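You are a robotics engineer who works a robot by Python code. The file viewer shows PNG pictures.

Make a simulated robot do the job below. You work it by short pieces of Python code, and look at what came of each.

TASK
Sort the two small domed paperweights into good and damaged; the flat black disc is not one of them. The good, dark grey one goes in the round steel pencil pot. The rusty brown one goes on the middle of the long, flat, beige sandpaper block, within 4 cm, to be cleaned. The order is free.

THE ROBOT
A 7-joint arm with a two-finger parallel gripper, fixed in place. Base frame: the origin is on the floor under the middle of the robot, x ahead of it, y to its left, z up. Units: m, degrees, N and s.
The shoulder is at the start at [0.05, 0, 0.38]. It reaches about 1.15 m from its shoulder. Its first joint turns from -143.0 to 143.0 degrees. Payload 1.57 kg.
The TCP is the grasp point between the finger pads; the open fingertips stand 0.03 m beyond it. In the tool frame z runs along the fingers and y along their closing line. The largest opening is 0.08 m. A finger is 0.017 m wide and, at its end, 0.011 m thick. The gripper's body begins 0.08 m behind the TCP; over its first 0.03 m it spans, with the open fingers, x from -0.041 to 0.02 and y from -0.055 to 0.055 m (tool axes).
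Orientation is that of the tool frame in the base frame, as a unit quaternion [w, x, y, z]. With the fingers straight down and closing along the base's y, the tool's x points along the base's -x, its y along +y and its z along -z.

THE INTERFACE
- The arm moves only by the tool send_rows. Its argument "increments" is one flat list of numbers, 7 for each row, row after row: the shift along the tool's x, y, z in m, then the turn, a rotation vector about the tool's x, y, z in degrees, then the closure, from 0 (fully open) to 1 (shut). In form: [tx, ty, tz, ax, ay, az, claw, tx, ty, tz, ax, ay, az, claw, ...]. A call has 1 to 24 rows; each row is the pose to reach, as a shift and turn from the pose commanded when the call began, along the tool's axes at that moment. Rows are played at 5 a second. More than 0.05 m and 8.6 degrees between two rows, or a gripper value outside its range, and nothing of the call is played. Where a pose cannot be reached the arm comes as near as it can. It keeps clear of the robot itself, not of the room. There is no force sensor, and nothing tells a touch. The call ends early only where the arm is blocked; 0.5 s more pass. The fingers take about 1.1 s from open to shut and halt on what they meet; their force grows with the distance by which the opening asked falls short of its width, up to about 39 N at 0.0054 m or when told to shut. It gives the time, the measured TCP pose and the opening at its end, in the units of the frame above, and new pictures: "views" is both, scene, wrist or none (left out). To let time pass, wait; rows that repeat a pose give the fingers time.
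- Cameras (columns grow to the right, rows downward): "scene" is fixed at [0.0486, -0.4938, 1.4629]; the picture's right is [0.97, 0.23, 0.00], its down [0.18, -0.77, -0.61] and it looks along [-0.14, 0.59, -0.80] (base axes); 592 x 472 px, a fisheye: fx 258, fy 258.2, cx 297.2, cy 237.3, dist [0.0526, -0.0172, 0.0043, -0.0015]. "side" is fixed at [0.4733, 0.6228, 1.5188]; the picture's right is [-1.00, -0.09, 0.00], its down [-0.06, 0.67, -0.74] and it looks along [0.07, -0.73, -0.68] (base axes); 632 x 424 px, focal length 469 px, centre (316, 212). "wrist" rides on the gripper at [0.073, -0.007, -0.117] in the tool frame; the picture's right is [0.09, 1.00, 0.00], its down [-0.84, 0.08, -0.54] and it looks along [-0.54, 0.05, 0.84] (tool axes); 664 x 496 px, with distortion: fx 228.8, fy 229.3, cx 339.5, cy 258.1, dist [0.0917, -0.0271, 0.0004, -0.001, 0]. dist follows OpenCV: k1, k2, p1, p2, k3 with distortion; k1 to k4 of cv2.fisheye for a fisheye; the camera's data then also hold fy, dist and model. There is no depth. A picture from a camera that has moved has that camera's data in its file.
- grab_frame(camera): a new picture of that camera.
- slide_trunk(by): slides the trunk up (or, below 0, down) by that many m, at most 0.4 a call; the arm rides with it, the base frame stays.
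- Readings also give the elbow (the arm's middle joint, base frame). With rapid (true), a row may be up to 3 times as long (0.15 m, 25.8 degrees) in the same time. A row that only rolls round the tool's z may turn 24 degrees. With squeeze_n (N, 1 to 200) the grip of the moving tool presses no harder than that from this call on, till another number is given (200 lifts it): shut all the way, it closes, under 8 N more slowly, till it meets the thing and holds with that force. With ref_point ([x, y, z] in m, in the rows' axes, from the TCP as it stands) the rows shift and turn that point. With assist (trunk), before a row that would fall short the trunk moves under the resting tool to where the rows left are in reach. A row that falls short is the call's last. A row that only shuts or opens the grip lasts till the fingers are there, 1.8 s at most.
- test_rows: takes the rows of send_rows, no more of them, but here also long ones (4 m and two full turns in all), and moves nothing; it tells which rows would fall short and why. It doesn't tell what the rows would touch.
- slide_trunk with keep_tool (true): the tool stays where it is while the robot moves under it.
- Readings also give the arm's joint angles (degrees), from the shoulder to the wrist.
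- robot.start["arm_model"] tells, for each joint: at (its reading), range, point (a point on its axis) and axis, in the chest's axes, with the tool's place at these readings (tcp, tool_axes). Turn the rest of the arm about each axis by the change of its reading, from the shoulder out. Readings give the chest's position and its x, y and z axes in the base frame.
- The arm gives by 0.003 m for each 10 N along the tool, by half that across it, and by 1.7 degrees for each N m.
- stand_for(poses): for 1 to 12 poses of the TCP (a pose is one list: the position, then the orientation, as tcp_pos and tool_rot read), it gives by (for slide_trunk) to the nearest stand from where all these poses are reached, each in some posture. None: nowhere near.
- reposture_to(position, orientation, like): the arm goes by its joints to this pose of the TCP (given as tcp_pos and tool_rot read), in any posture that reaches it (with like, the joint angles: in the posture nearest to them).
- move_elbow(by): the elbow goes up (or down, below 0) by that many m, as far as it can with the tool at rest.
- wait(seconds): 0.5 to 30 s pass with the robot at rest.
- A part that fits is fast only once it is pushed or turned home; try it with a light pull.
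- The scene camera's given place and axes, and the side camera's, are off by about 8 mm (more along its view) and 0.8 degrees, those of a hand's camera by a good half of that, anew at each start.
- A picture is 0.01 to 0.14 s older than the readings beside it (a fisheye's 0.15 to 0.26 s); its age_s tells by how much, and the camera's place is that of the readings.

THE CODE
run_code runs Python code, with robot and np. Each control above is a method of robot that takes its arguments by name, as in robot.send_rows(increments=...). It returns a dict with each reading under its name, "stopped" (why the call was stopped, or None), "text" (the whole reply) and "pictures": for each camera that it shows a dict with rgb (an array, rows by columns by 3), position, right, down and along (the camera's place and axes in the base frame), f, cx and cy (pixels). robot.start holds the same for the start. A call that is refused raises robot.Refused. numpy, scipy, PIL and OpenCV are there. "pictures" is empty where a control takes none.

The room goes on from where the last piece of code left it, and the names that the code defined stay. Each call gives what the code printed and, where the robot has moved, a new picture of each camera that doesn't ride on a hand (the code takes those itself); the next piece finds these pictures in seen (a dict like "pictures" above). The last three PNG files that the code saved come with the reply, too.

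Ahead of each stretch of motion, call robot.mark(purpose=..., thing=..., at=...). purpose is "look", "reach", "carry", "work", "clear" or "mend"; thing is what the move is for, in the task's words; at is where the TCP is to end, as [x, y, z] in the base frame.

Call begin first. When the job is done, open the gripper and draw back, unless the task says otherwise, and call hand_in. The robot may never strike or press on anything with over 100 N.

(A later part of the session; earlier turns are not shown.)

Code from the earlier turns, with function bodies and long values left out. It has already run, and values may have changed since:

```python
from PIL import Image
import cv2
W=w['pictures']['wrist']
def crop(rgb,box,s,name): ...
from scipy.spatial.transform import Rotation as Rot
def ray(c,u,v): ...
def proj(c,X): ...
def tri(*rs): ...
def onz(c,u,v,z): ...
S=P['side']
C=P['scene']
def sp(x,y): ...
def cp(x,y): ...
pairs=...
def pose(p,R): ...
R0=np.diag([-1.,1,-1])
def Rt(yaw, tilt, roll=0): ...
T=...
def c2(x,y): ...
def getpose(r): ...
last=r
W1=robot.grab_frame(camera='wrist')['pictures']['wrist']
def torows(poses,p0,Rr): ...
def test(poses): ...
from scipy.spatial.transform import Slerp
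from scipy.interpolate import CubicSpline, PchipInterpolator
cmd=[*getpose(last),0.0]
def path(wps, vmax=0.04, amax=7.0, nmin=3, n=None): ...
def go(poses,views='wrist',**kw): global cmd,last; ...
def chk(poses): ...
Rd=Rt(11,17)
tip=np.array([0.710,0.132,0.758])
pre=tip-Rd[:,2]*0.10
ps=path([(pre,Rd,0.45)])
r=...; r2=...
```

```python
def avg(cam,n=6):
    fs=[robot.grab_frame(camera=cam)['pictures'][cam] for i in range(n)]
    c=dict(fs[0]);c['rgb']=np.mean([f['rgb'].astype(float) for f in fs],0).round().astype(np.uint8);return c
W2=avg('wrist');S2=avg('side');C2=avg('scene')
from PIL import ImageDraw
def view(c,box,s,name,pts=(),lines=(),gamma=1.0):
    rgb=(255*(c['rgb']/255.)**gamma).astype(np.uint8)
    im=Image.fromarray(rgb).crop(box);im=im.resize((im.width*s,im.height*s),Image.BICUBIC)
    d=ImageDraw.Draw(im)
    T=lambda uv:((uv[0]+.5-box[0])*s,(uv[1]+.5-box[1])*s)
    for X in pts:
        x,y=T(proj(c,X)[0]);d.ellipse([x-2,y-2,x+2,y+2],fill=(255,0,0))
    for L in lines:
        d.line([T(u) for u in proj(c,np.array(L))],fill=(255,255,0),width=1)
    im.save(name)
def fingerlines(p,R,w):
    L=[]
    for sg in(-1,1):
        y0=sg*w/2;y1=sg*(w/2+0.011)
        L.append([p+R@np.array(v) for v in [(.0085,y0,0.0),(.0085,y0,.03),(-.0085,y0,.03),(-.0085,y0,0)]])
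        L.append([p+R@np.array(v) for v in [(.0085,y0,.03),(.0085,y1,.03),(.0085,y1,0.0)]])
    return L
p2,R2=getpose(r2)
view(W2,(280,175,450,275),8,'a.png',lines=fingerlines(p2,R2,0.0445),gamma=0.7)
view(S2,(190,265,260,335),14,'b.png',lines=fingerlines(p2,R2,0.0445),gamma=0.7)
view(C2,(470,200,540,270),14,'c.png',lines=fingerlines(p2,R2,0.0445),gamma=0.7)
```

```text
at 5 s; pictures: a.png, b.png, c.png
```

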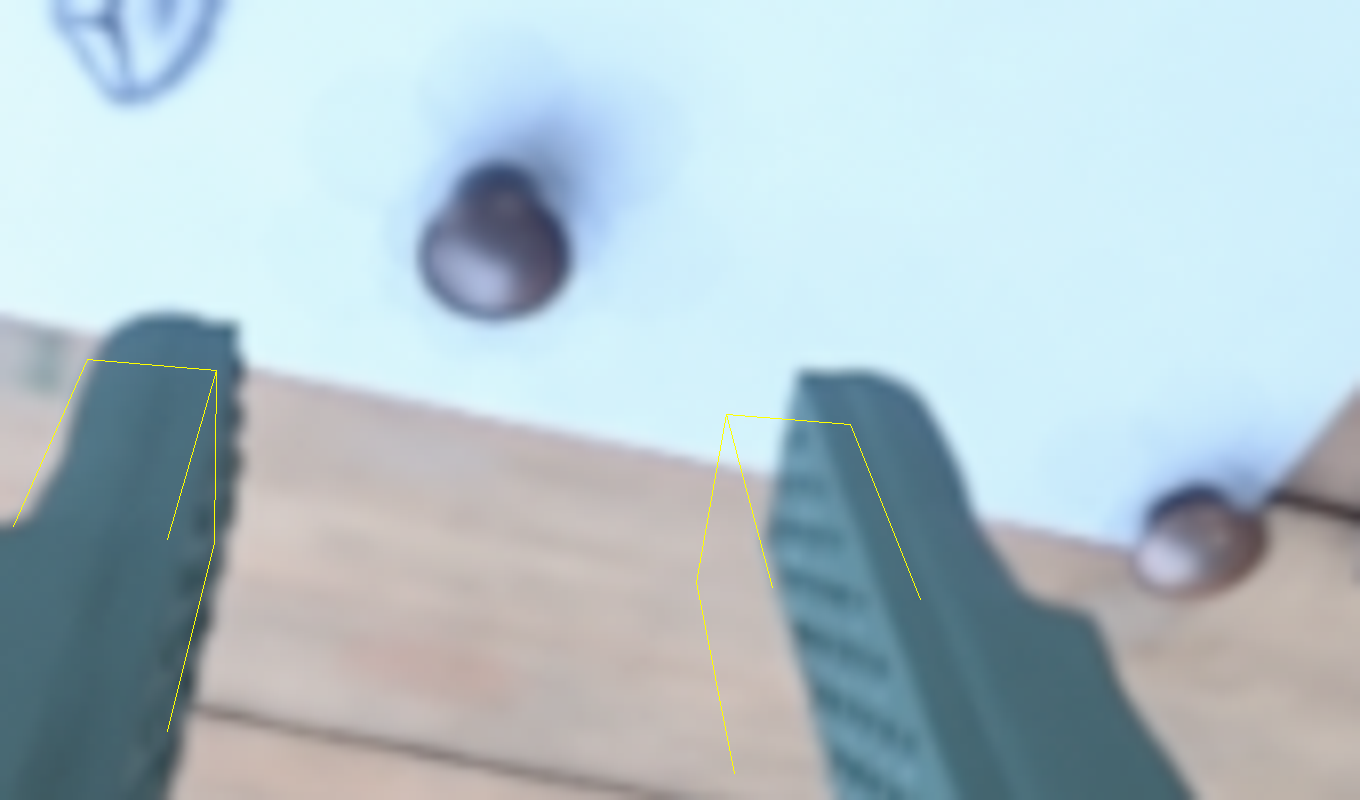

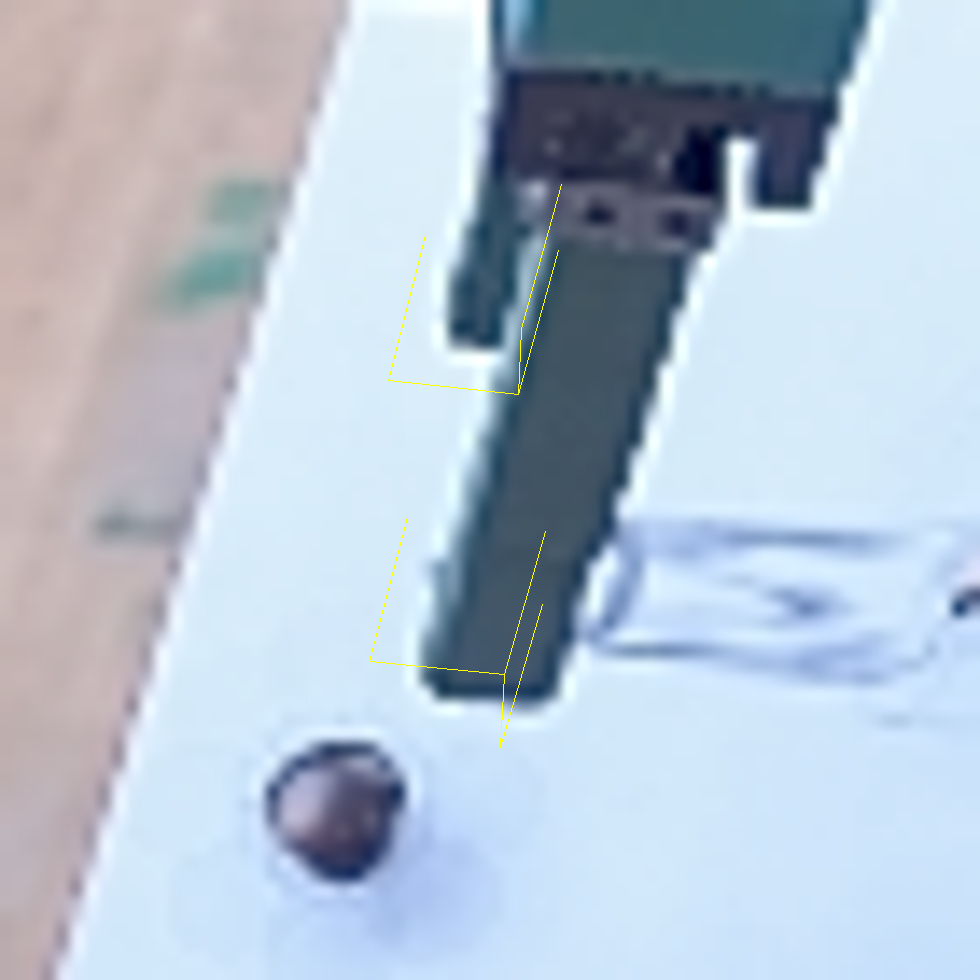

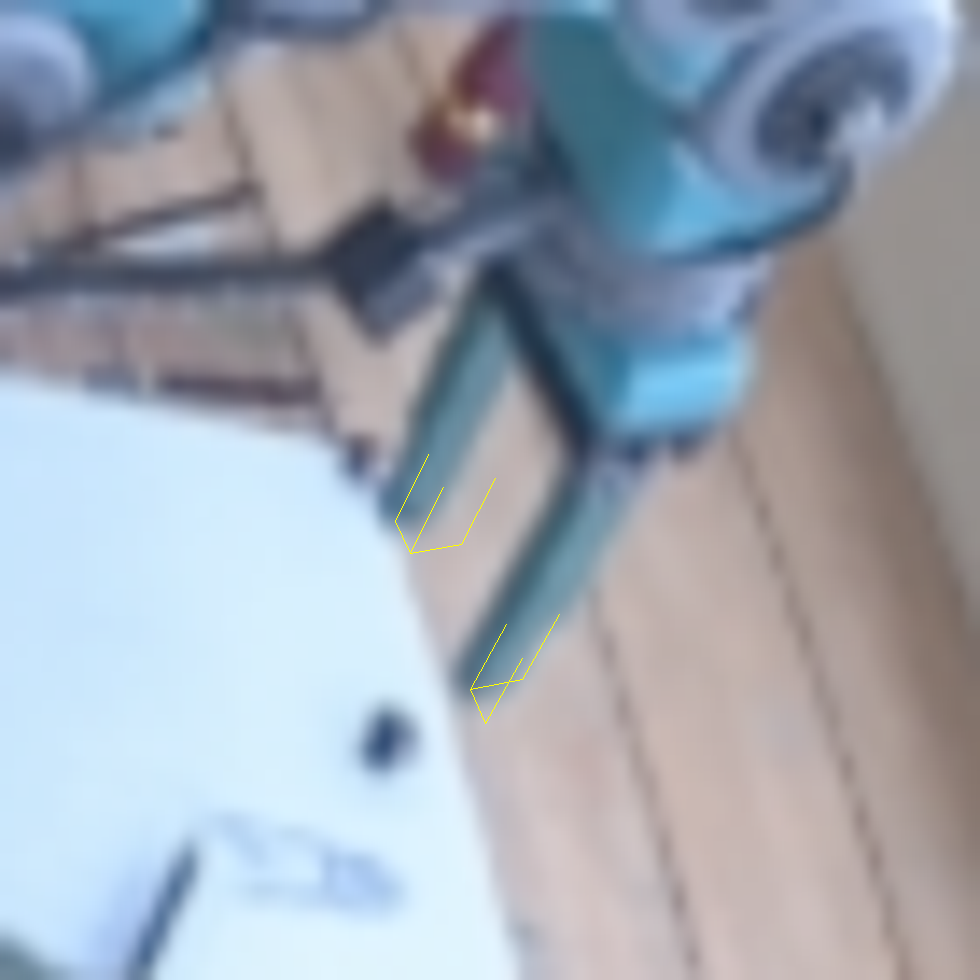

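```python
def ortho(c,z,box=(0.38,0.95,-0.40,0.42),res=0.001):
    xs=np.arange(box[0],box[1],res);ys=np.arange(box[2],box[3],res)
    X,Y=np.meshgrid(xs[::-1],ys[::-1],indexing='ij')
    Q=np.stack([X.ravel(),Y.ravel(),np.full(X.size,z)],1)
    Qc=(Q-c['position'])@np.array([c['right'],c['down'],c['along']]).T
    uv=proj(c,Q).reshape(X.shape+(2,)).astype(np.float32)
    bad=(Qc[:,2]<0.01)|(np.hypot(Qc[:,0],Qc[:,1])/np.maximum(Qc[:,2],1e-6)>(1.9 if c.get('model')=='radial' else 9))
    uv[bad.reshape(X.shape)]=-10
    return cv2.remap(c['rgb'],uv[...,0],uv[...,1],cv2.INTER_CUBIC)
ims=[ortho(c,0.755) for c in (S,C,W1,W2)]
Image.fromarray(np.vstack([np.hstack(ims[:2]),np.hstack(ims[2:])])).save('o.png')
view(W1,(250,195,450,295),7,'a.png',lines=fingerlines(*getpose({'tcp_pos':[0.3611, 0.1555, 0.8467],'tool_rot':[0.0, 0.001, 1.0, 0.0]}),0.0798),gamma=0.7)
print(r2['tcp_pos'],r2['tool_rot'],{k:v for k,v in W2.items() if k!='rgb'})
```

```text
[0.6823, 0.1244, 0.8554] [0.147, -0.095, 0.984, 0.014] {'position': array([0.5797, 0.0985, 0.9456]), 'right': array([-0.2775,  0.9604, -0.0257]), 'down': array([0.6153, 0.1981, 0.7629]), 'along': array([ 0.7378,  0.196 , -0.646 ]), 'f': 228.8, 'cx': 339.5, 'cy': 258.1, 'fy': 229.3, 'dist': array([ 0.0917, -0.0271,  0.0004, -0.001 ,  0.    ]), 'model': 'radial', 'age_s': 0.031}
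at 5 s; pictures: o.png, a.png
```

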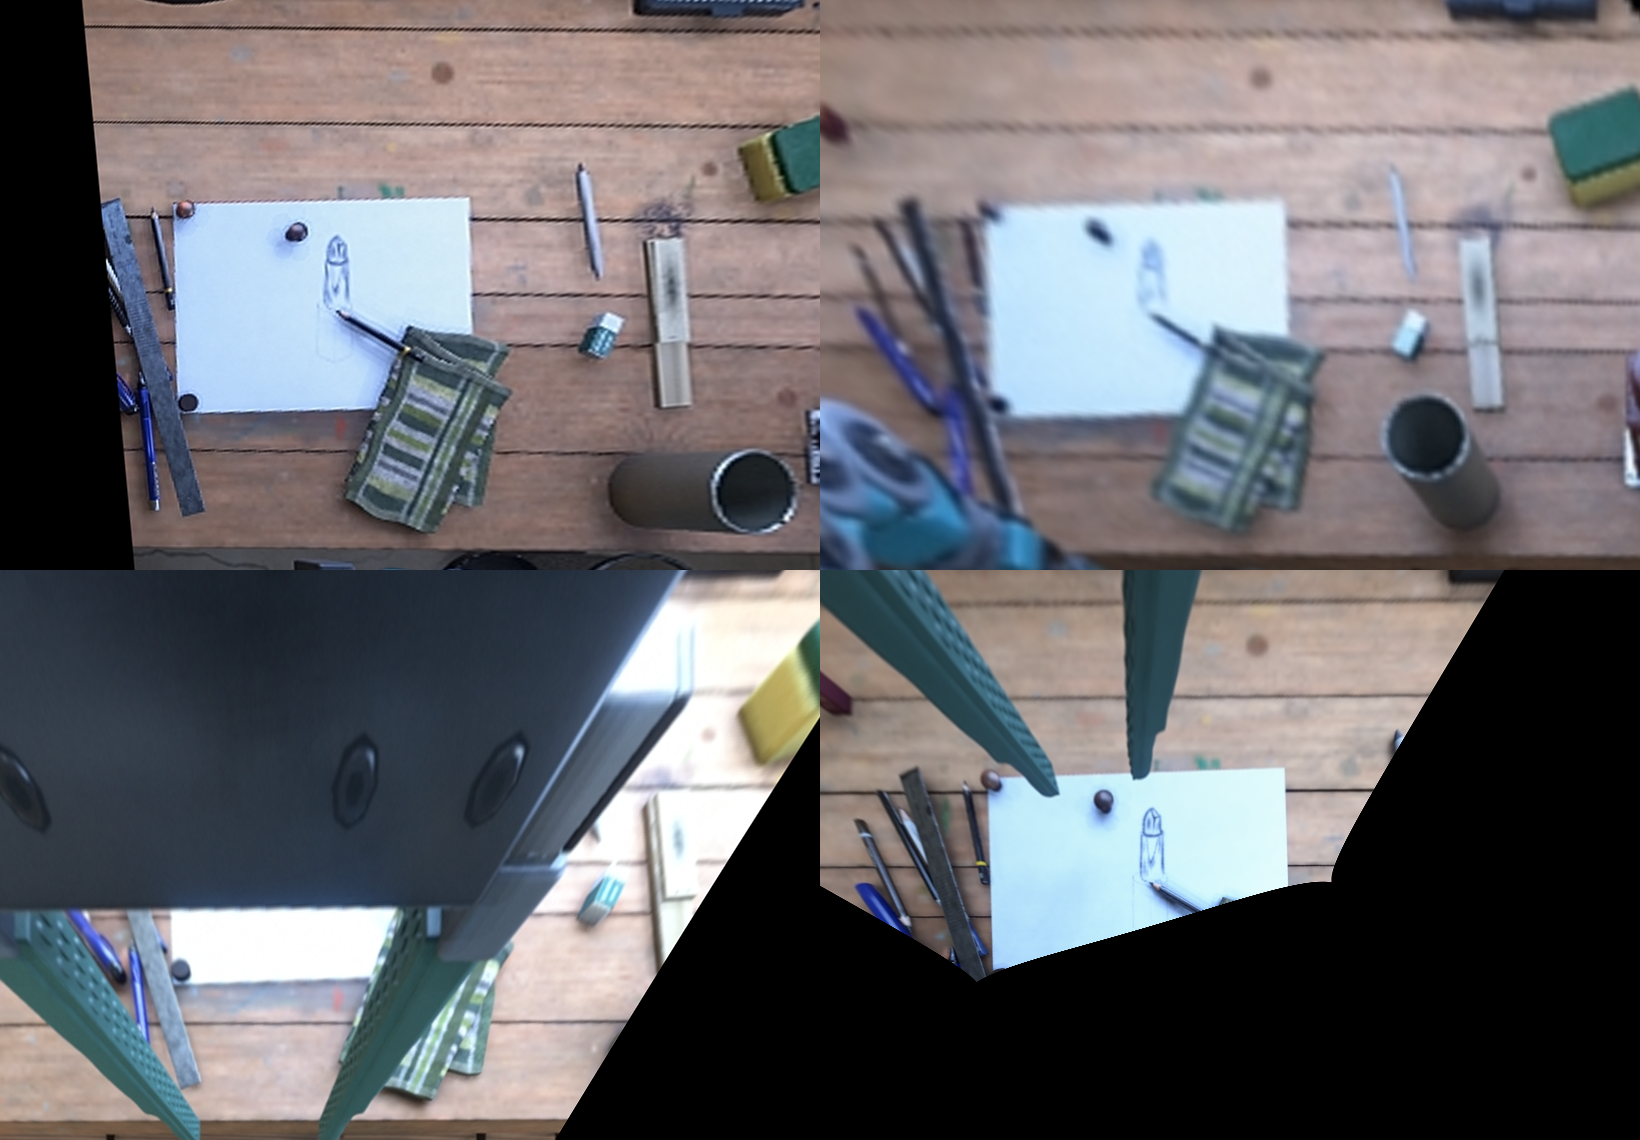

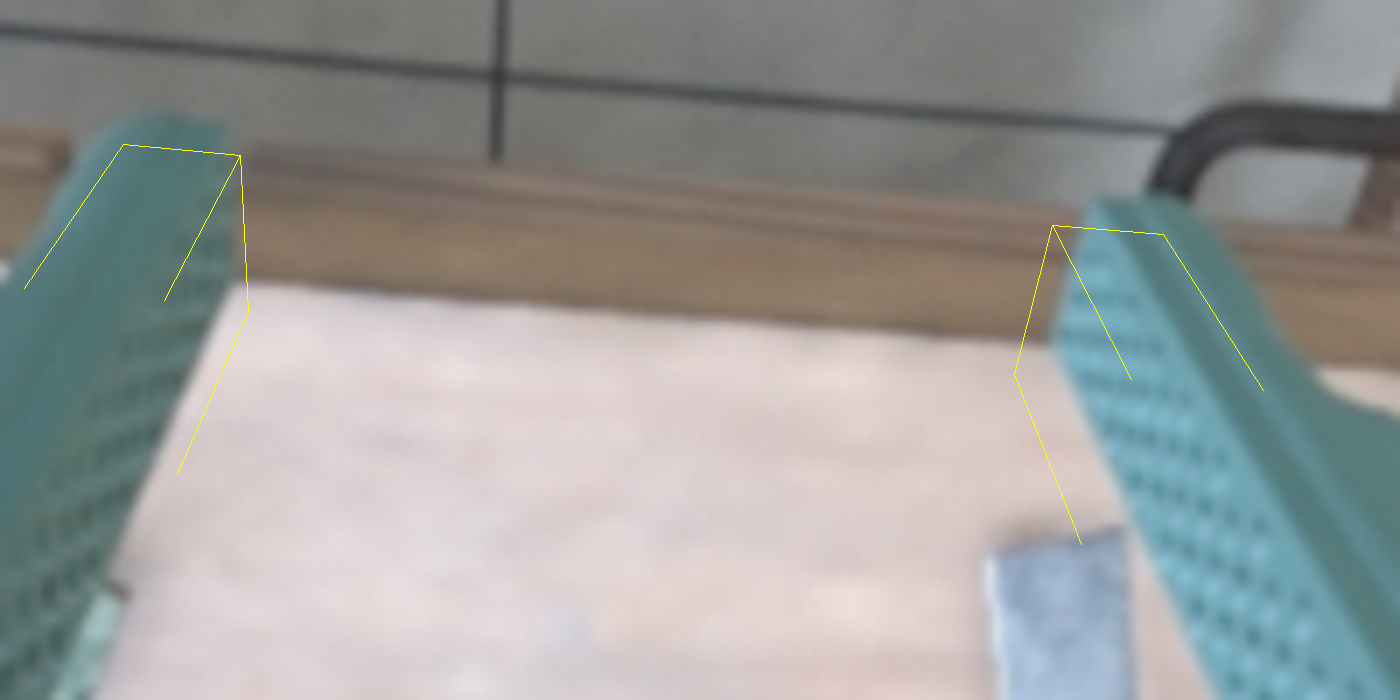

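```python
def camR(c):return np.array([c['right'],c['down'],c['along']]).T
p0,Ra=getpose(robot.start);p1,Rb=getpose({'tcp_pos':[0.3611, 0.1555, 0.8467],'tool_rot':[0.0, 0.001, 1.0, 0.0]})
for c,p,R in((W,p0,Ra),(W1,p1,Rb),(W2,p2,R2),(r2['pictures']['wrist'],p2,R2)):
    print(R.T@(c['position']-p),(R.T@camR(c)).T.ravel())
print(cmd[1].T@(W2['position']-cmd[0]))
bx=(0.50,0.90,-0.07,0.30)
ims=[ortho(c,0.755,bx,0.0005) for c in (S,C,W1,W2)]
Image.fromarray(np.vstack([np.hstack(ims[:2]),np.hstack(ims[2:])])).save('o.png')
```

```text
[ 0.0728 -0.0075 -0.117 ] [ 0.092   0.9958  0.0027 -0.8372  0.0788 -0.541  -0.5389  0.0475  0.841 ]
[ 0.0727 -0.0077 -0.1162] [ 0.0914  0.9958  0.0021 -0.8371  0.0781 -0.5413 -0.5392  0.0477  0.8409]
[ 0.0747 -0.0058 -0.1171] [ 0.0922  0.9958 -0.0017 -0.8368  0.0765 -0.5421 -0.5396  0.0515  0.8404]
[ 0.0747 -0.0058 -0.1171] [ 0.0922  0.9958 -0.0017 -0.8368  0.0765 -0.5421 -0.5396  0.0515  0.8404]
[ 0.0736 -0.008  -0.1187]
at 5 s; pictures: o.png
```

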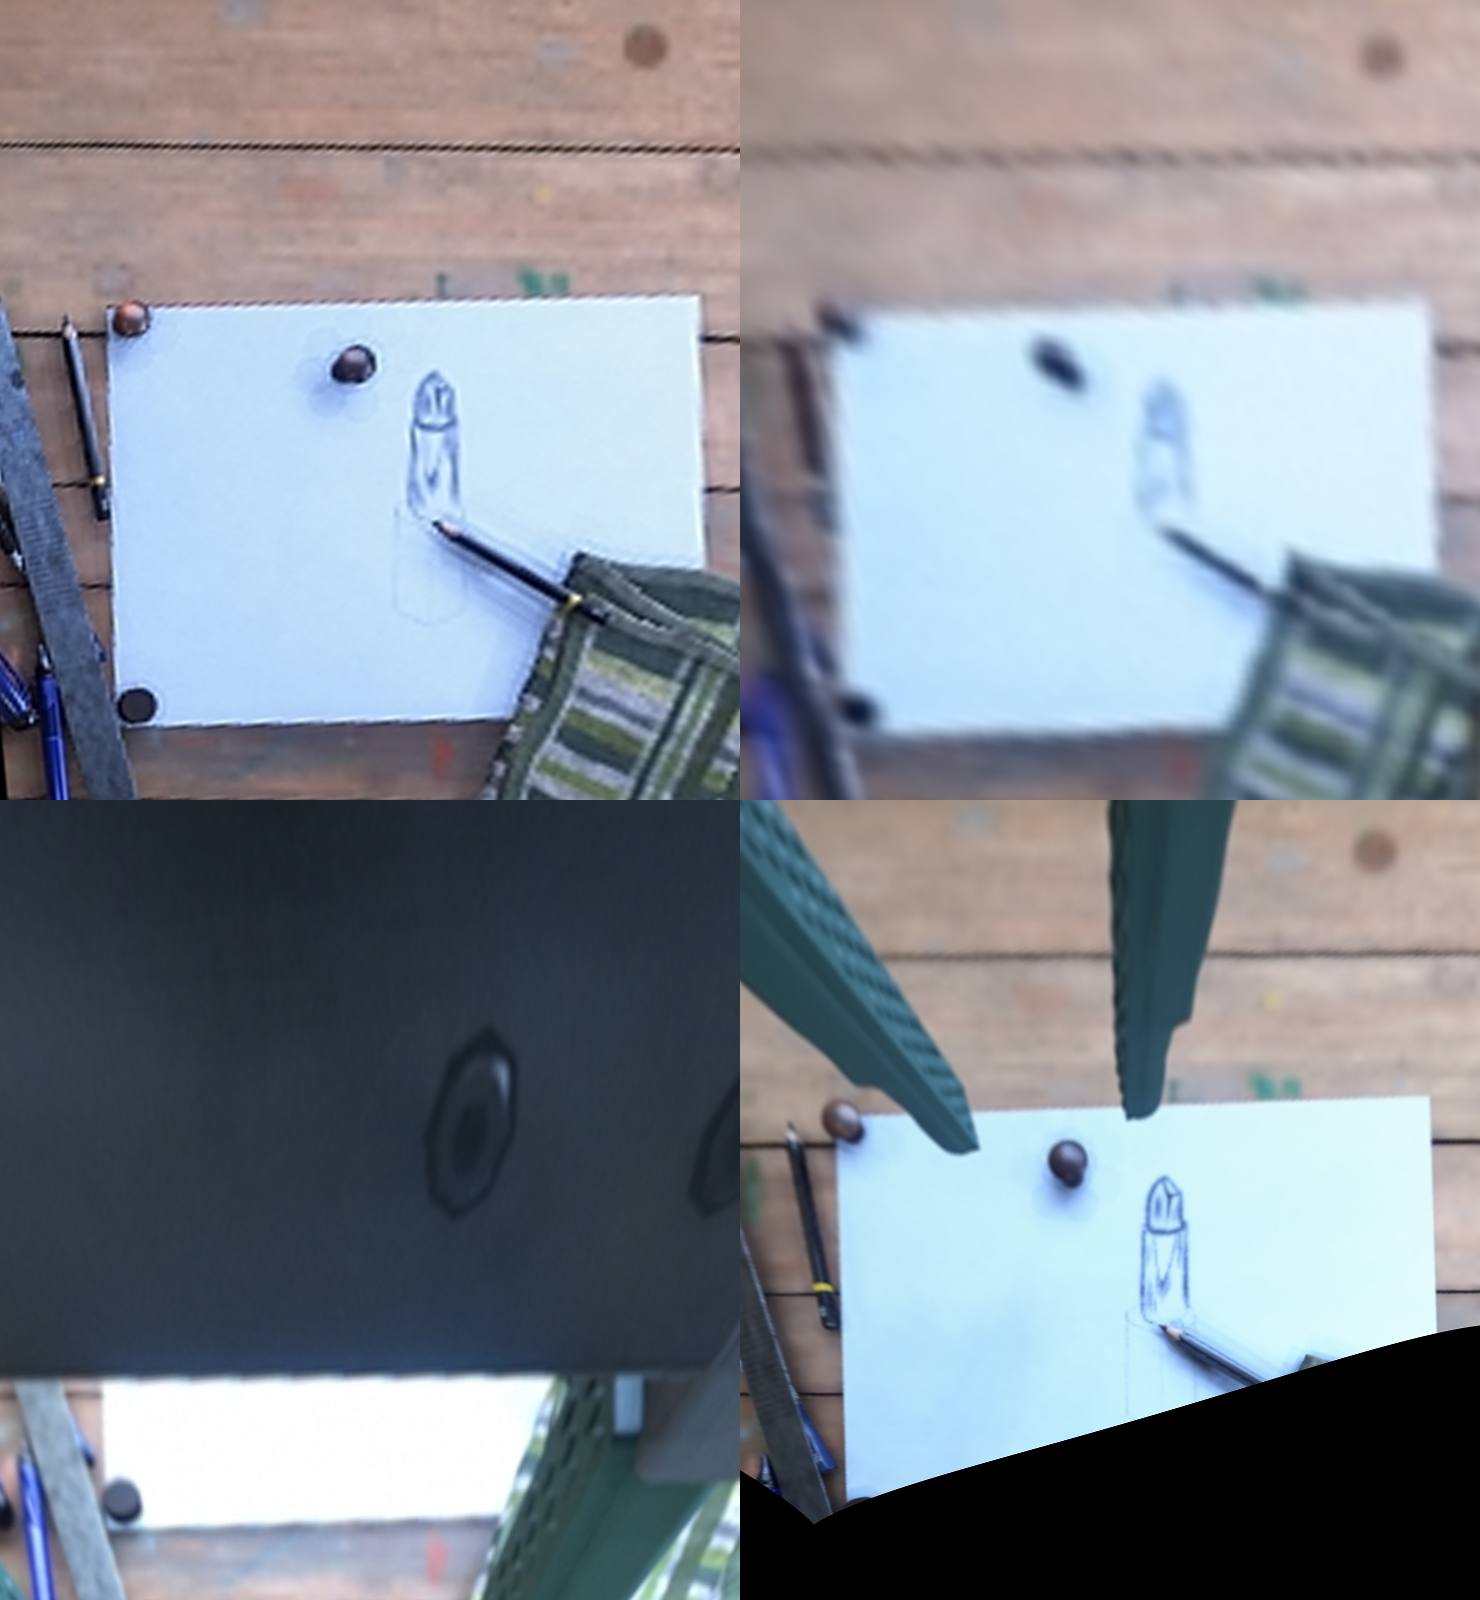

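```python
from scipy.optimize import least_squares
cams={'S':S,'C':C,'W1':W1,'W2':W2}
def o2(cn,j,i):return proj(cams[cn],[0.8995-0.0005*i,0.2995-0.0005*j,0.755])[0]
def cr(box,s,x,y):return np.array([box[0]+x/s-.5,box[1]+y/s-.5])
F={'pc':{'S':(699,296),'C':(686,299),'W2':(689,296)},'knot':{'S':(645,46),'C':(641,57),'W2':(635,52)},
'dtip':{'S':(435,370),'C':(423,377),'W2':(425,375)},'yel':{'S':(542,194),'W2':(533,199)},'grey':{'S':(240,10),'W2':(236,21)},
'red':{'S':(442,759),'C':(440,762),'W1':(436,757)},'pn':{'S':(116,726),'W1':(106,728)},'l1':{'S':(107,334),'W2':(97,343)},'l2':{'S':(111,484),'W2':(101,493)},'r1':{'S':(701,339),'W2':(691,341)}}
obs=[(k,cn,o2(cn,*ji)) for k,d in F.items() for cn,ji in d.items()]
for k in('tablecorner','knot2','knot3'):
    obs+=[(k,'S',np.array(sp(*pairs[k][0]))),(k,'C',np.array(cp(*pairs[k][1])))]
free=[]  # (name,cam,uv) points off the table plane
for k in('pottop','sharp','blk_far_L','blk_far_R','blk_near_L','blk_near_R'):
    free+=[(k,'S',np.array(sp(*pairs[k][0]))),(k,'C',np.array(cp(*pairs[k][1])))]
bA=(280,175);bB=(190,265);bC=(470,200)
free+=[('dark','W2',cr(bA,8,494,253)),('dark','S',cr(bB,14,336,803)),('dark','C',cr(bC,14,390,732)),
('rust','W2',cr(bA,8,1201,547)),('rust','S',cr((170,300),8,121,604)),('rust','C',cr(bC,14,357,455))]
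mount_p=np.array([0.073,-0.007,-0.117]);mount_R=np.mean([R.T@camR(c) for c,R in((W,Ra),(W1,Rb),(W2,R2))],0)
mount_R=Rot.from_matrix(mount_R).as_matrix()
# tool poses: mean of the TCP reading and the one implied by the camera's data
def toolpose(c,p,R):
    Rc=camR(c)@mount_R.T;Rm=Rot.from_matrix([Rc,R]).mean().as_matrix()
    return (p+c['position']-Rm@mount_p)/2,Rm
tools={'W1':toolpose(W1,p1,Rb),'W2':toolpose(W2,p2,R2)}
fing=[(0.0445,-1,1,cr(bA,8,238,323)),(0.0445,1,1,cr(bA,8,800,372)),(0.0445,1,-1,cr(bA,8,772,540)),
(0.0798,-1,1,cr((250,195),7,224,123)),(0.0798,1,1,cr((250,195),7,1093,198)),(0.0798,1,-1,cr((250,195),7,1054,345)),(0.0798,-1,-1,cr((250,195),7,232,285))]
ext=[('W2','S',(-0.0085,-0.0235,0.03),cr(bB,14,449,345)),('W2','S',(0,0.028,0.03),cr(bB,14,490,699)),('W2','C',(0.0,-0.026,0.03),cr(bC,14,482,692)),('W2','C',(0.0,0.026,0.03),cr(bC,14,402,515))]
def mk(c,p,R):
    d=dict(c);d['position']=p;d['right'],d['down'],d['along']=R.T;return d
def rv(v):return Rot.from_rotvec(v).as_matrix()
def solve():
    global sol,names,fn,wn,unpack
    names=sorted({o[0] for o in obs});fn=sorted({o[0] for o in free});wn=sorted(tools)
    def unpack(x):
        cs={}
        for i,k in enumerate('SC'):
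            cs[k]=mk(cams[k],cams[k]['position']+x[6*i:6*i+3],rv(x[6*i+3:6*i+6])@camR(cams[k]))
        mp=mount_p+x[12:15];mR=rv(x[15:18])@mount_R
        zt=x[18];gap=x[19];tl=x[20];o=21;ts={}
        for k in wn:
            p=tools[k][0]+x[o:o+3];R=rv(x[o+3:o+6])@tools[k][1];o+=6;ts[k]=(p,R)
            cs[k]=mk(cams[k],p+R@mp,R@mR)
        pts={}
        for k in names:pts[k]=np.r_[x[o:o+2],zt];o+=2
        for k in fn:pts[k]=x[o:o+3];o+=3
        return cs,ts,pts,mp,mR,zt,gap,tl
    def res(x):
        cs,ts,pts,mp,mR,zt,gap,tl=unpack(x);r=[]
        for k,cn,uv in obs+free:r+=list((proj(cs[cn],pts[k])[0]-uv)/(0.5 if cn in'SC' else 0.7))
        ct=mk(W2,mp,mR)
        for w,sy,sx,uv in fing:r+=list((proj(ct,[sx*.0085,sy*(w+gap)/2,0.03+tl])[0]-uv)/0.7)
        for t,cn,v,uv in ext:r+=list((proj(cs[cn],ts[t][0]+ts[t][1]@(np.array(v)+[0,0,tl]))[0]-uv)/0.7)
        for i in range(2):r+=list(x[6*i:6*i+3]/0.007)+list(x[6*i+3:6*i+6]/np.radians(0.6))
        r+=list(x[12:15]/0.003)+list(x[15:18]/np.radians(0.35))+[gap/0.002,tl/0.001]
        for i in range(len(wn)):r+=list(x[21+6*i:24+6*i]/0.0007)+list(x[24+6*i:27+6*i]/np.radians(0.12))
        r+=[(np.linalg.norm(pts['l1']-pts['r1'])-0.297)/0.001]
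        return np.array(r)
    x0=np.zeros(21+6*len(wn));x0[18]=0.755
    for k in names:
        o=[o for o in obs if o[0]==k][0];x0=np.r_[x0,onz(cams[o[1]],*o[2],0.755)[:2]]
    for k in fn:x0=np.r_[x0,tri(*[ray(cams[o[1]],*o[2]) for o in free if o[0]==k])[0]]
    sol=least_squares(res,x0,x_scale=0.001,loss='soft_l1',f_scale=2)
    sd=np.sqrt(np.diag(np.linalg.inv(sol.jac.T@sol.jac)))
    cs,ts,pts,mp,mR,zt,gap,tl=unpack(sol.x)
    print('cost',sol.cost,len(sol.fun),'zt',zt,sd[18],'gap',gap,'tl',tl,'mount',sol.x[12:15],sd[12:15],np.degrees(sol.x[15:18]))
    print('S',sol.x[:3],np.degrees(sol.x[3:6]),'C',sol.x[6:9],np.degrees(sol.x[9:12]))
    for i,k in enumerate(fn):print(k,pts[k],sd[len(sd)-3*len(fn)+3*i:][:3])
    for i,o in enumerate(obs+free):
        if np.abs(sol.fun[2*i:2*i+2]).max()>2:print('big',o[:2],sol.fun[2*i:2*i+2])
    n=2*len(obs+free);print(sol.fun[n:n+2*len(fing)+2*len(ext)].round(1))
    return unpack(sol.x)
cs,ts,pts,mp,mR,zt,gap,tl=solve()
print(ts['W2'][0],cmd[0])
```

```text
cost 22.322107805873454 151 zt 0.7536397634775001 0.0015901749862512345 gap 0.0029298808053770465 tl -0.0004022548301334414 mount [-0.0037 -0.0016  0.0038] [0.0008 0.0008 0.0015] [-0.0163 -0.4729  0.2083]
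S [ 0.001   0.0055 -0.0023] [-0.2003 -0.116   0.2329] C [0.006  0.0032 0.0006] [-0.284  -0.1236 -0.1187]
blk_far_L [ 0.7143 -0.2228  0.7575] [0.0022 0.0023 0.0025]
blk_far_R [ 0.7168 -0.2537  0.7611] [0.0022 0.0023 0.0023]
blk_near_L [ 0.5471 -0.2358  0.7577] [0.002  0.0023 0.0023]
blk_near_R [ 0.5497 -0.2666  0.7573] [0.0021 0.0024 0.0023]
dark [0.7184 0.132  0.7645] [0.0014 0.001  0.0019]
pottop [ 0.4649 -0.2249  0.8414] [0.0019 0.0024 0.0022]
rust [0.7409 0.2415 0.7615] [0.0014 0.0012 0.0018]
sharp [ 0.5083 -0.4346  0.8684] [0.0025 0.003  0.0022]
big ('blk_far_L', 'C') [-2.0951 -0.3044]
[-0.5 -0.6  0.4 -0.8 -1.   0.8  0.3 -0.1  0.4 -0.5 -0.3  0.9  0.6 -0.
 -1.2  0.8 -0.7 -1.6 -0.6 -1.1  0.4  0.8]
[0.6814 0.1248 0.8554] [0.6813 0.1264 0.8536]
at 5 s; pictures: none, as the robot has not moved
```

```python
cmd[0]=ts['W2'][0].copy()
dark=pts['dark'].copy()
# tip centre 4.8 mm above the table, finger axis through the dome's centre
s=(dark[2]-(zt+0.0048))/(-Rd[2,2])
tipd=dark+Rd[:,2]*s
gd=tipd-Rd[:,2]*0.03
print(s,tipd,gd)
ps=path([(gd,Rd,0.56)],vmax=0.02)
print(len(ps),chk(ps))
robot.mark(purpose='reach',thing='dark grey paperweight',at=list(map(float,gd)))
r3=go(ps,views='none')
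W3=avg('wrist');S3=avg('side')
p3,R3=toolpose(W3,*getpose(r3));print(p3)
def wcam(c,p,R):return mk(c,p+R@mp,R@mR)
def fix(c,k):return mk(c,cs[k]['position'],camR(cs[k]))
view(wcam(W3,p3,R3),(290,180,400,270),11,'a.png',pts=[dark],lines=fingerlines(p3,R3,r3['gripper_width']+gap),gamma=0.7)
view(fix(S3,'S'),(185,285,245,345),14,'b.png',pts=[dark],lines=fingerlines(p3,R3,r3['gripper_width']+gap),gamma=0.7)
Image.fromarray(W3['rgb']).resize((1328,992),Image.LANCZOS).save('w3.png')
```

```text
0.006340196399159646 [0.7202 0.1323 0.7584] [0.7116 0.1306 0.7871]
6 every row is in reach
time: 6.9
tcp_pos: [0.7111, 0.1295, 0.7863]
tool_rot: [0.147, -0.095, 0.984, 0.013]
gripper_width: 0.0354
joint angles: [-17.8, 13.1, 3.6, 7.0, -6.1, 31.7, -0.1]
elbow: [0.4025, 0.0716, 1.0011]
joints allow a turn about the tool's z of: [170.0, -170.0]
trunk travel left (down, up): [-0.21, 0.0]
chest position: [0.0021, 0.0008, 0.5734]
chest axes: [[1.0, 0.0, -0.0023], [0.0, 1.0, -0.0016], [0.0023, 0.0016, 1.0]]
err [-0.0005 -0.0011 -0.0008] [ 0.1261  0.0198 -0.0479] stopped None
[0.711  0.1302 0.7869]
at 7 s; pictures: scene, side, a.png, b.png, w3.png
```

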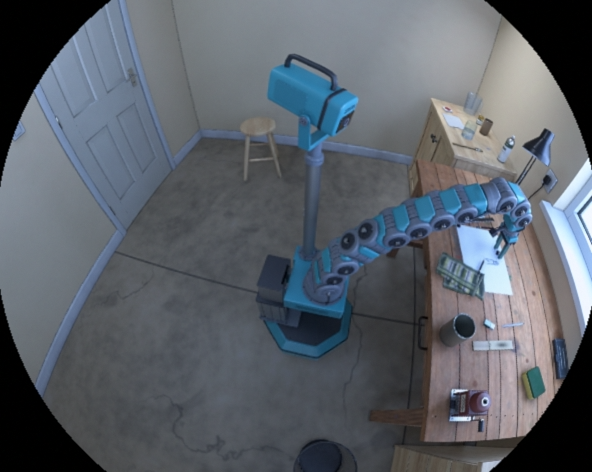

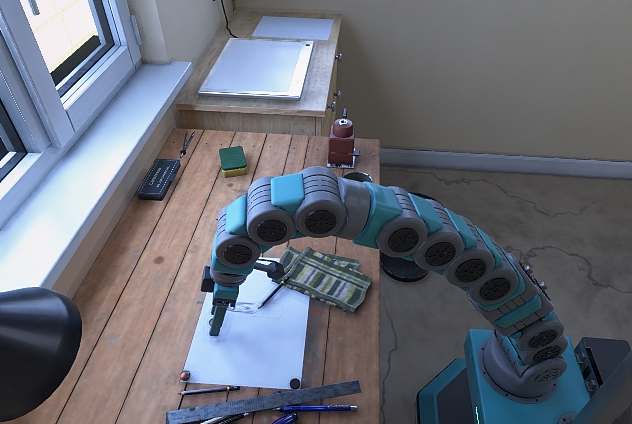

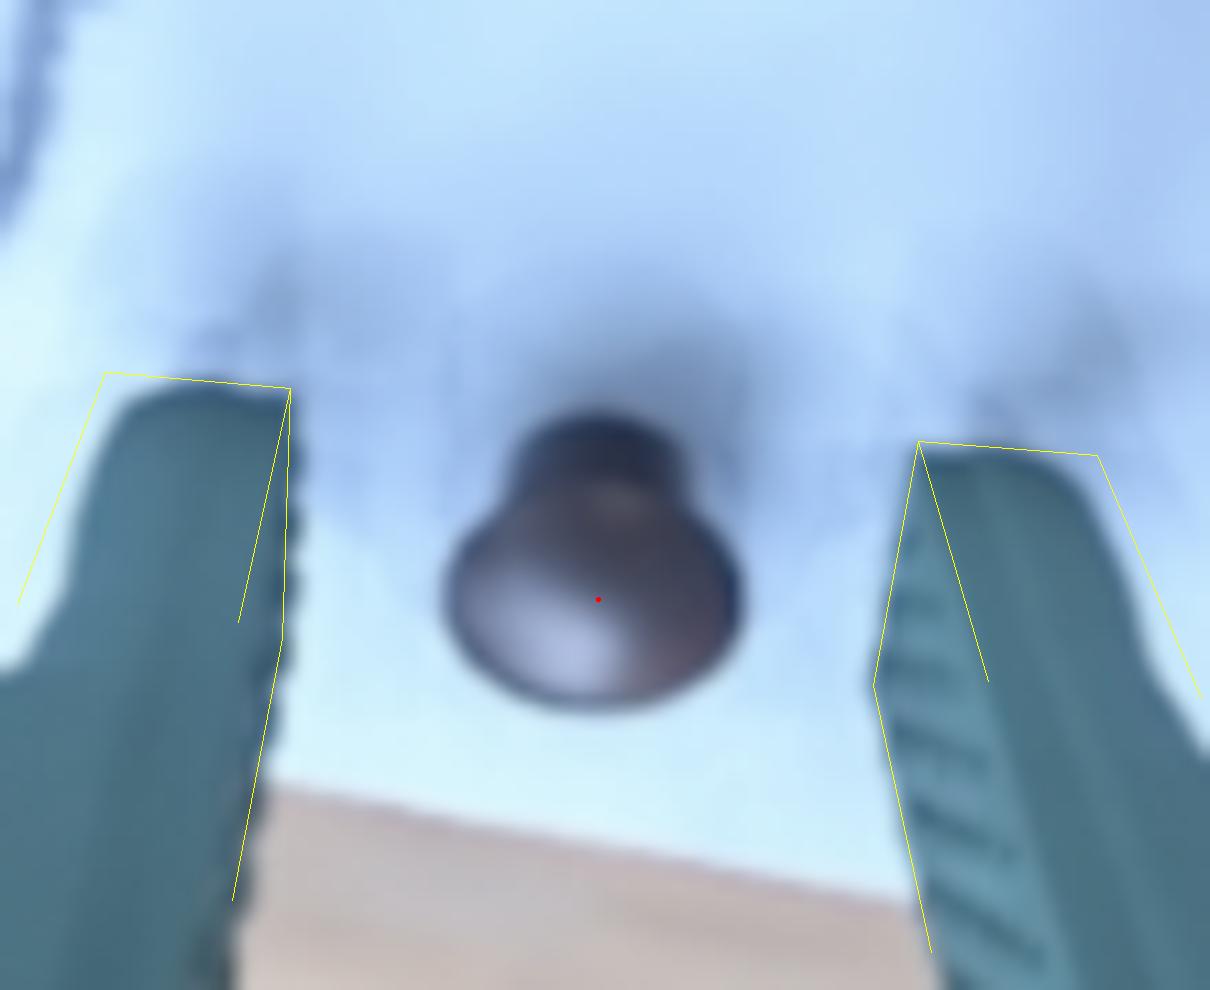

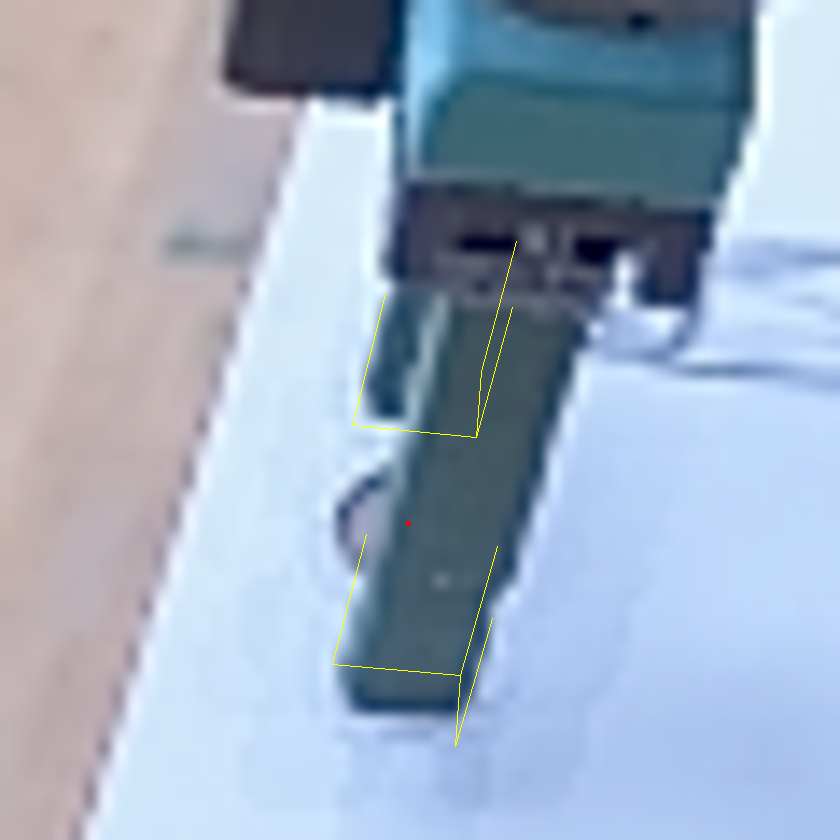

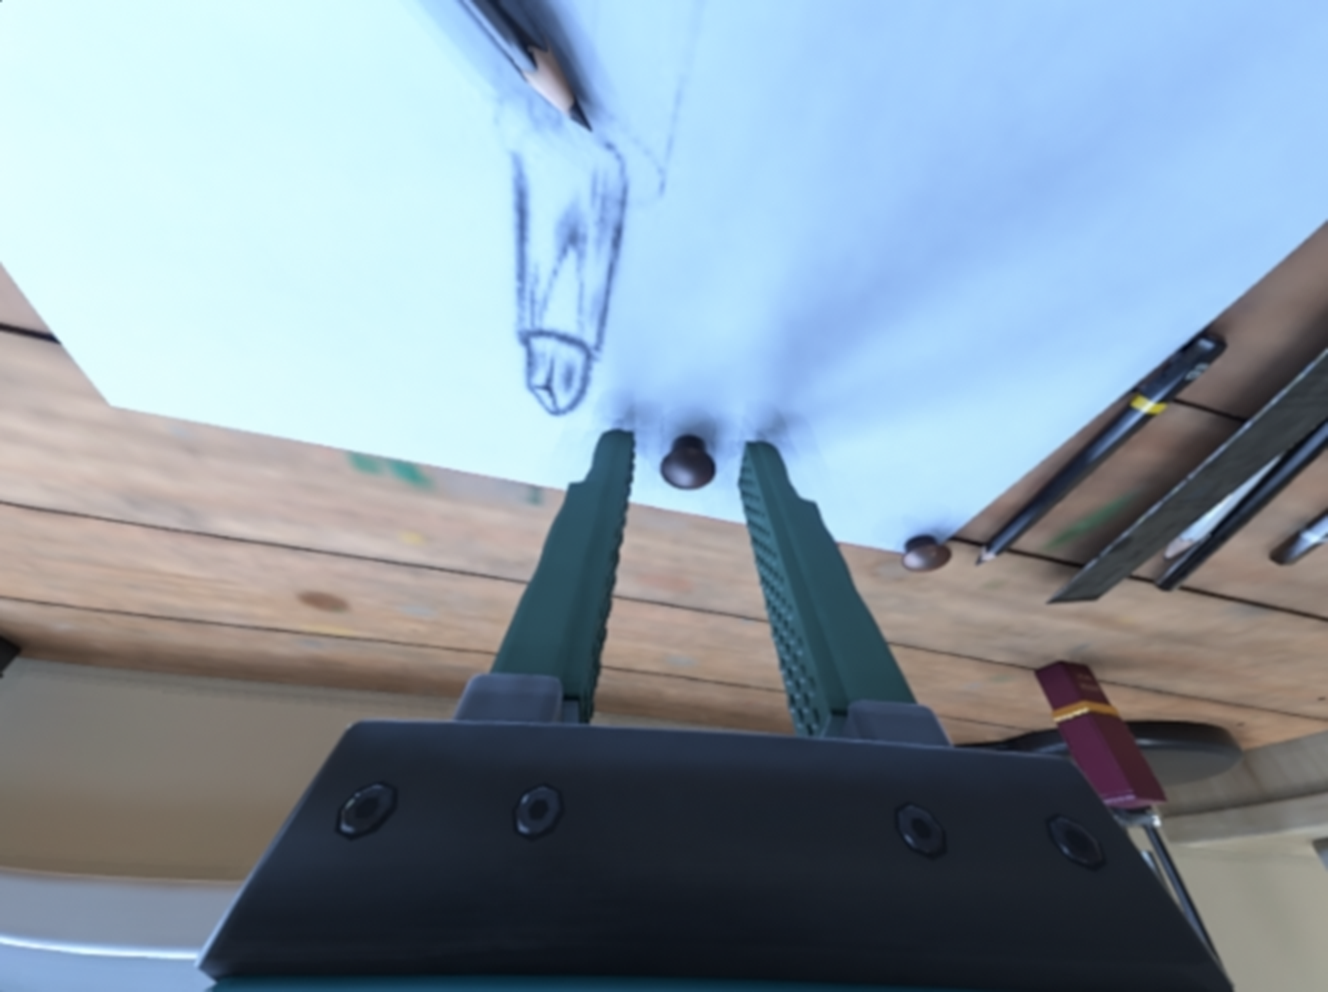

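```python
cams['W3']=W3;tools['W3']=(p3,R3)
ims=[ortho(c,zt,bx,0.0005) for c in (cs['W2'],wcam(W3,p3,R3))]
Image.fromarray(np.hstack(ims)).save('o.png')
view(wcam(W3,p3,R3),(430,250,510,300),14,'a.png',pts=[pts['rust']],gamma=0.7)
# automatic matches between the two wrist orthos
g=[cv2.cvtColor(i,cv2.COLOR_RGB2GRAY).astype(np.float32) for i in ims]
auto=[]
for k in ('pc','knot','dtip','yel','l1','l2','r1'):
    X=pts[k];j=int(round((0.2995-X[1])/0.0005));i=int(round((0.8995-X[0])/0.0005));h=22
    if k=='dtip':i+=20
    a=g[0][i-h:i+h+1,j-h:j+h+1];b=g[1][i-h-10:i+h+11,j-h-10:j+h+11]
    if a.shape!=(45,45) or b.shape!=(65,65):continue
    m=cv2.matchTemplate(b,a,cv2.TM_CCOEFF_NORMED);_,mx,_,l=cv2.minMaxLoc(m)
    print(k,round(mx,3),l[0]-10,l[1]-10)
```

```text
pc 0.996 -1 1
knot 0.996 -2 5
dtip 0.983 0 0
yel 0.992 -1 3
l1 0.949 1 1
l2 0.968 3 1
r1 0.89 -2 1
at 7 s; pictures: o.png, a.png
```

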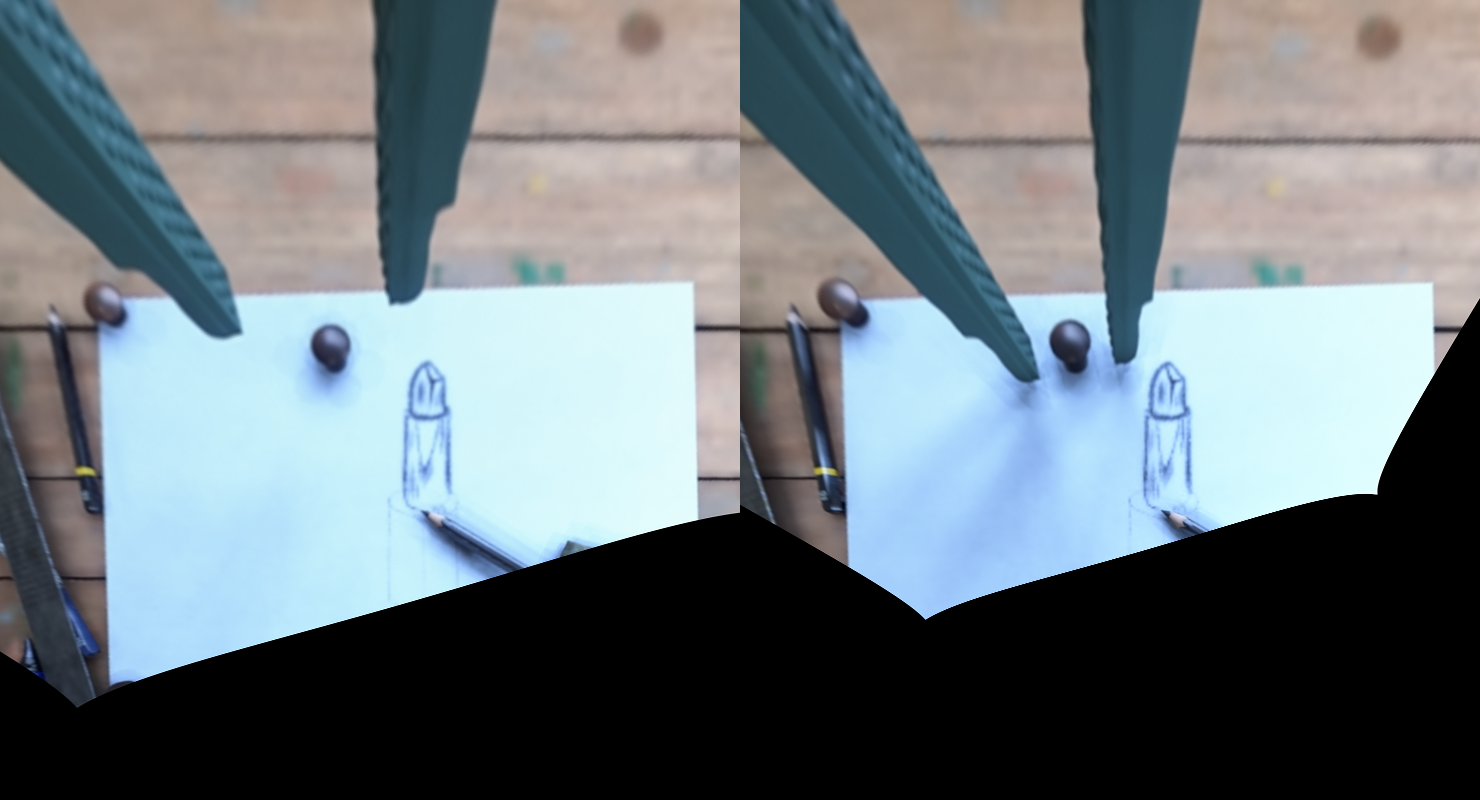

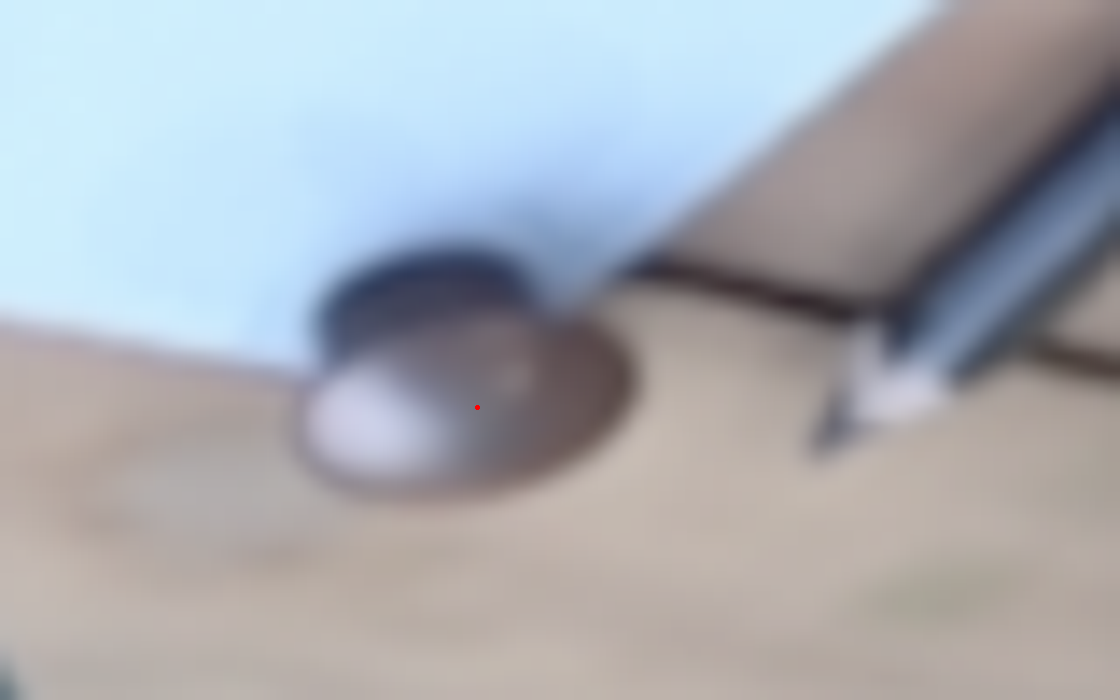

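```python
sh={'pc':(-1,1),'knot':(-2,5),'dtip':(0,0),'yel':(-1,3),'l1':(1,1),'l2':(3,1),'r1':(-2,1)}
c3=wcam(W3,p3,R3)
for k,(dj,di) in sh.items():
    uv=[o[2] for o in obs if o[0]==k and o[1]=='W2'][0]
    X=onz(cs['W2'],*uv,zt)+[-0.0005*di,-0.0005*dj,0]
    obs.append((k,'W3',proj(c3,X)[0]))
free+=[('dark','W3',cr((290,180),11,595,600)),('rust','W3',cr((430,250),14,467,400))]
cs,ts,pts,mp,mR,zt,gap,tl=solve()
p,R=ts['W3'];print(p,R.T@(pts['dark']-p),'tip height',(p+R[:,2]*0.03)[2]-zt)
def knob(X,rd,b,rf,z0):
    a=np.linspace(0,2*np.pi,30);L=[]
    for ph in(-40,0,30,60):
        L.append(np.c_[X[0]+rd*np.cos(np.radians(ph))*np.cos(a),X[1]+rd*np.cos(np.radians(ph))*np.sin(a),np.full(30,X[2]+b*np.sin(np.radians(ph)))])
    L.append(np.c_[X[0]+rf*np.cos(a),X[1]+rf*np.sin(a),np.full(30,z0)]);return L
view(cs['W3'],(320,205,370,255),16,'a.png',lines=knob(pts['dark'],.009,.005,.0055,zt),gamma=0.7)
view(cs['W3'],(440,255,490,295),16,'b.png',lines=knob(pts['rust'],.009,.004,.0065,zt),gamma=0.7)
```

```text
cost 24.14234386135967 175 zt 0.7532429590853573 0.0014420745629639413 gap 0.0028861437739962047 tl -0.00039342650899643446 mount [-0.0037 -0.0014  0.0039] [0.0008 0.0007 0.0015] [ 0.0534 -0.4656  0.2361]
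S [ 0.0011  0.0054 -0.0029] [-0.2165 -0.1127  0.2433] C [0.0062 0.0029 0.0007] [-0.2901 -0.1117 -0.1161]
blk_far_L [ 0.7145 -0.223   0.7571] [0.0021 0.0022 0.0024]
blk_far_R [ 0.7171 -0.254   0.7607] [0.0021 0.0022 0.0023]
blk_near_L [ 0.5473 -0.2361  0.7573] [0.0019 0.0023 0.0022]
blk_near_R [ 0.5499 -0.2669  0.7569] [0.002  0.0023 0.0022]
dark [0.7185 0.1319 0.7645] [0.0013 0.0007 0.0017]
pottop [ 0.4651 -0.2252  0.841 ] [0.0018 0.0023 0.0021]
rust [0.7411 0.2413 0.7611] [0.0012 0.001  0.0016]
sharp [ 0.5086 -0.435   0.868 ] [0.0024 0.0029 0.0022]
big ('blk_far_L', 'C') [-2.1176 -0.3056]
[-0.5 -0.6  0.4 -0.9 -1.   0.8  0.3 -0.1  0.4 -0.5 -0.2  0.9  0.6 -0.
 -1.2  0.9 -0.7 -1.5 -0.6 -1.2  0.3  0.7]
[0.711  0.1302 0.7872] [-0.0007  0.0002  0.024 ] tip height 0.0053104089635634955
at 7 s; pictures: a.png, b.png
```

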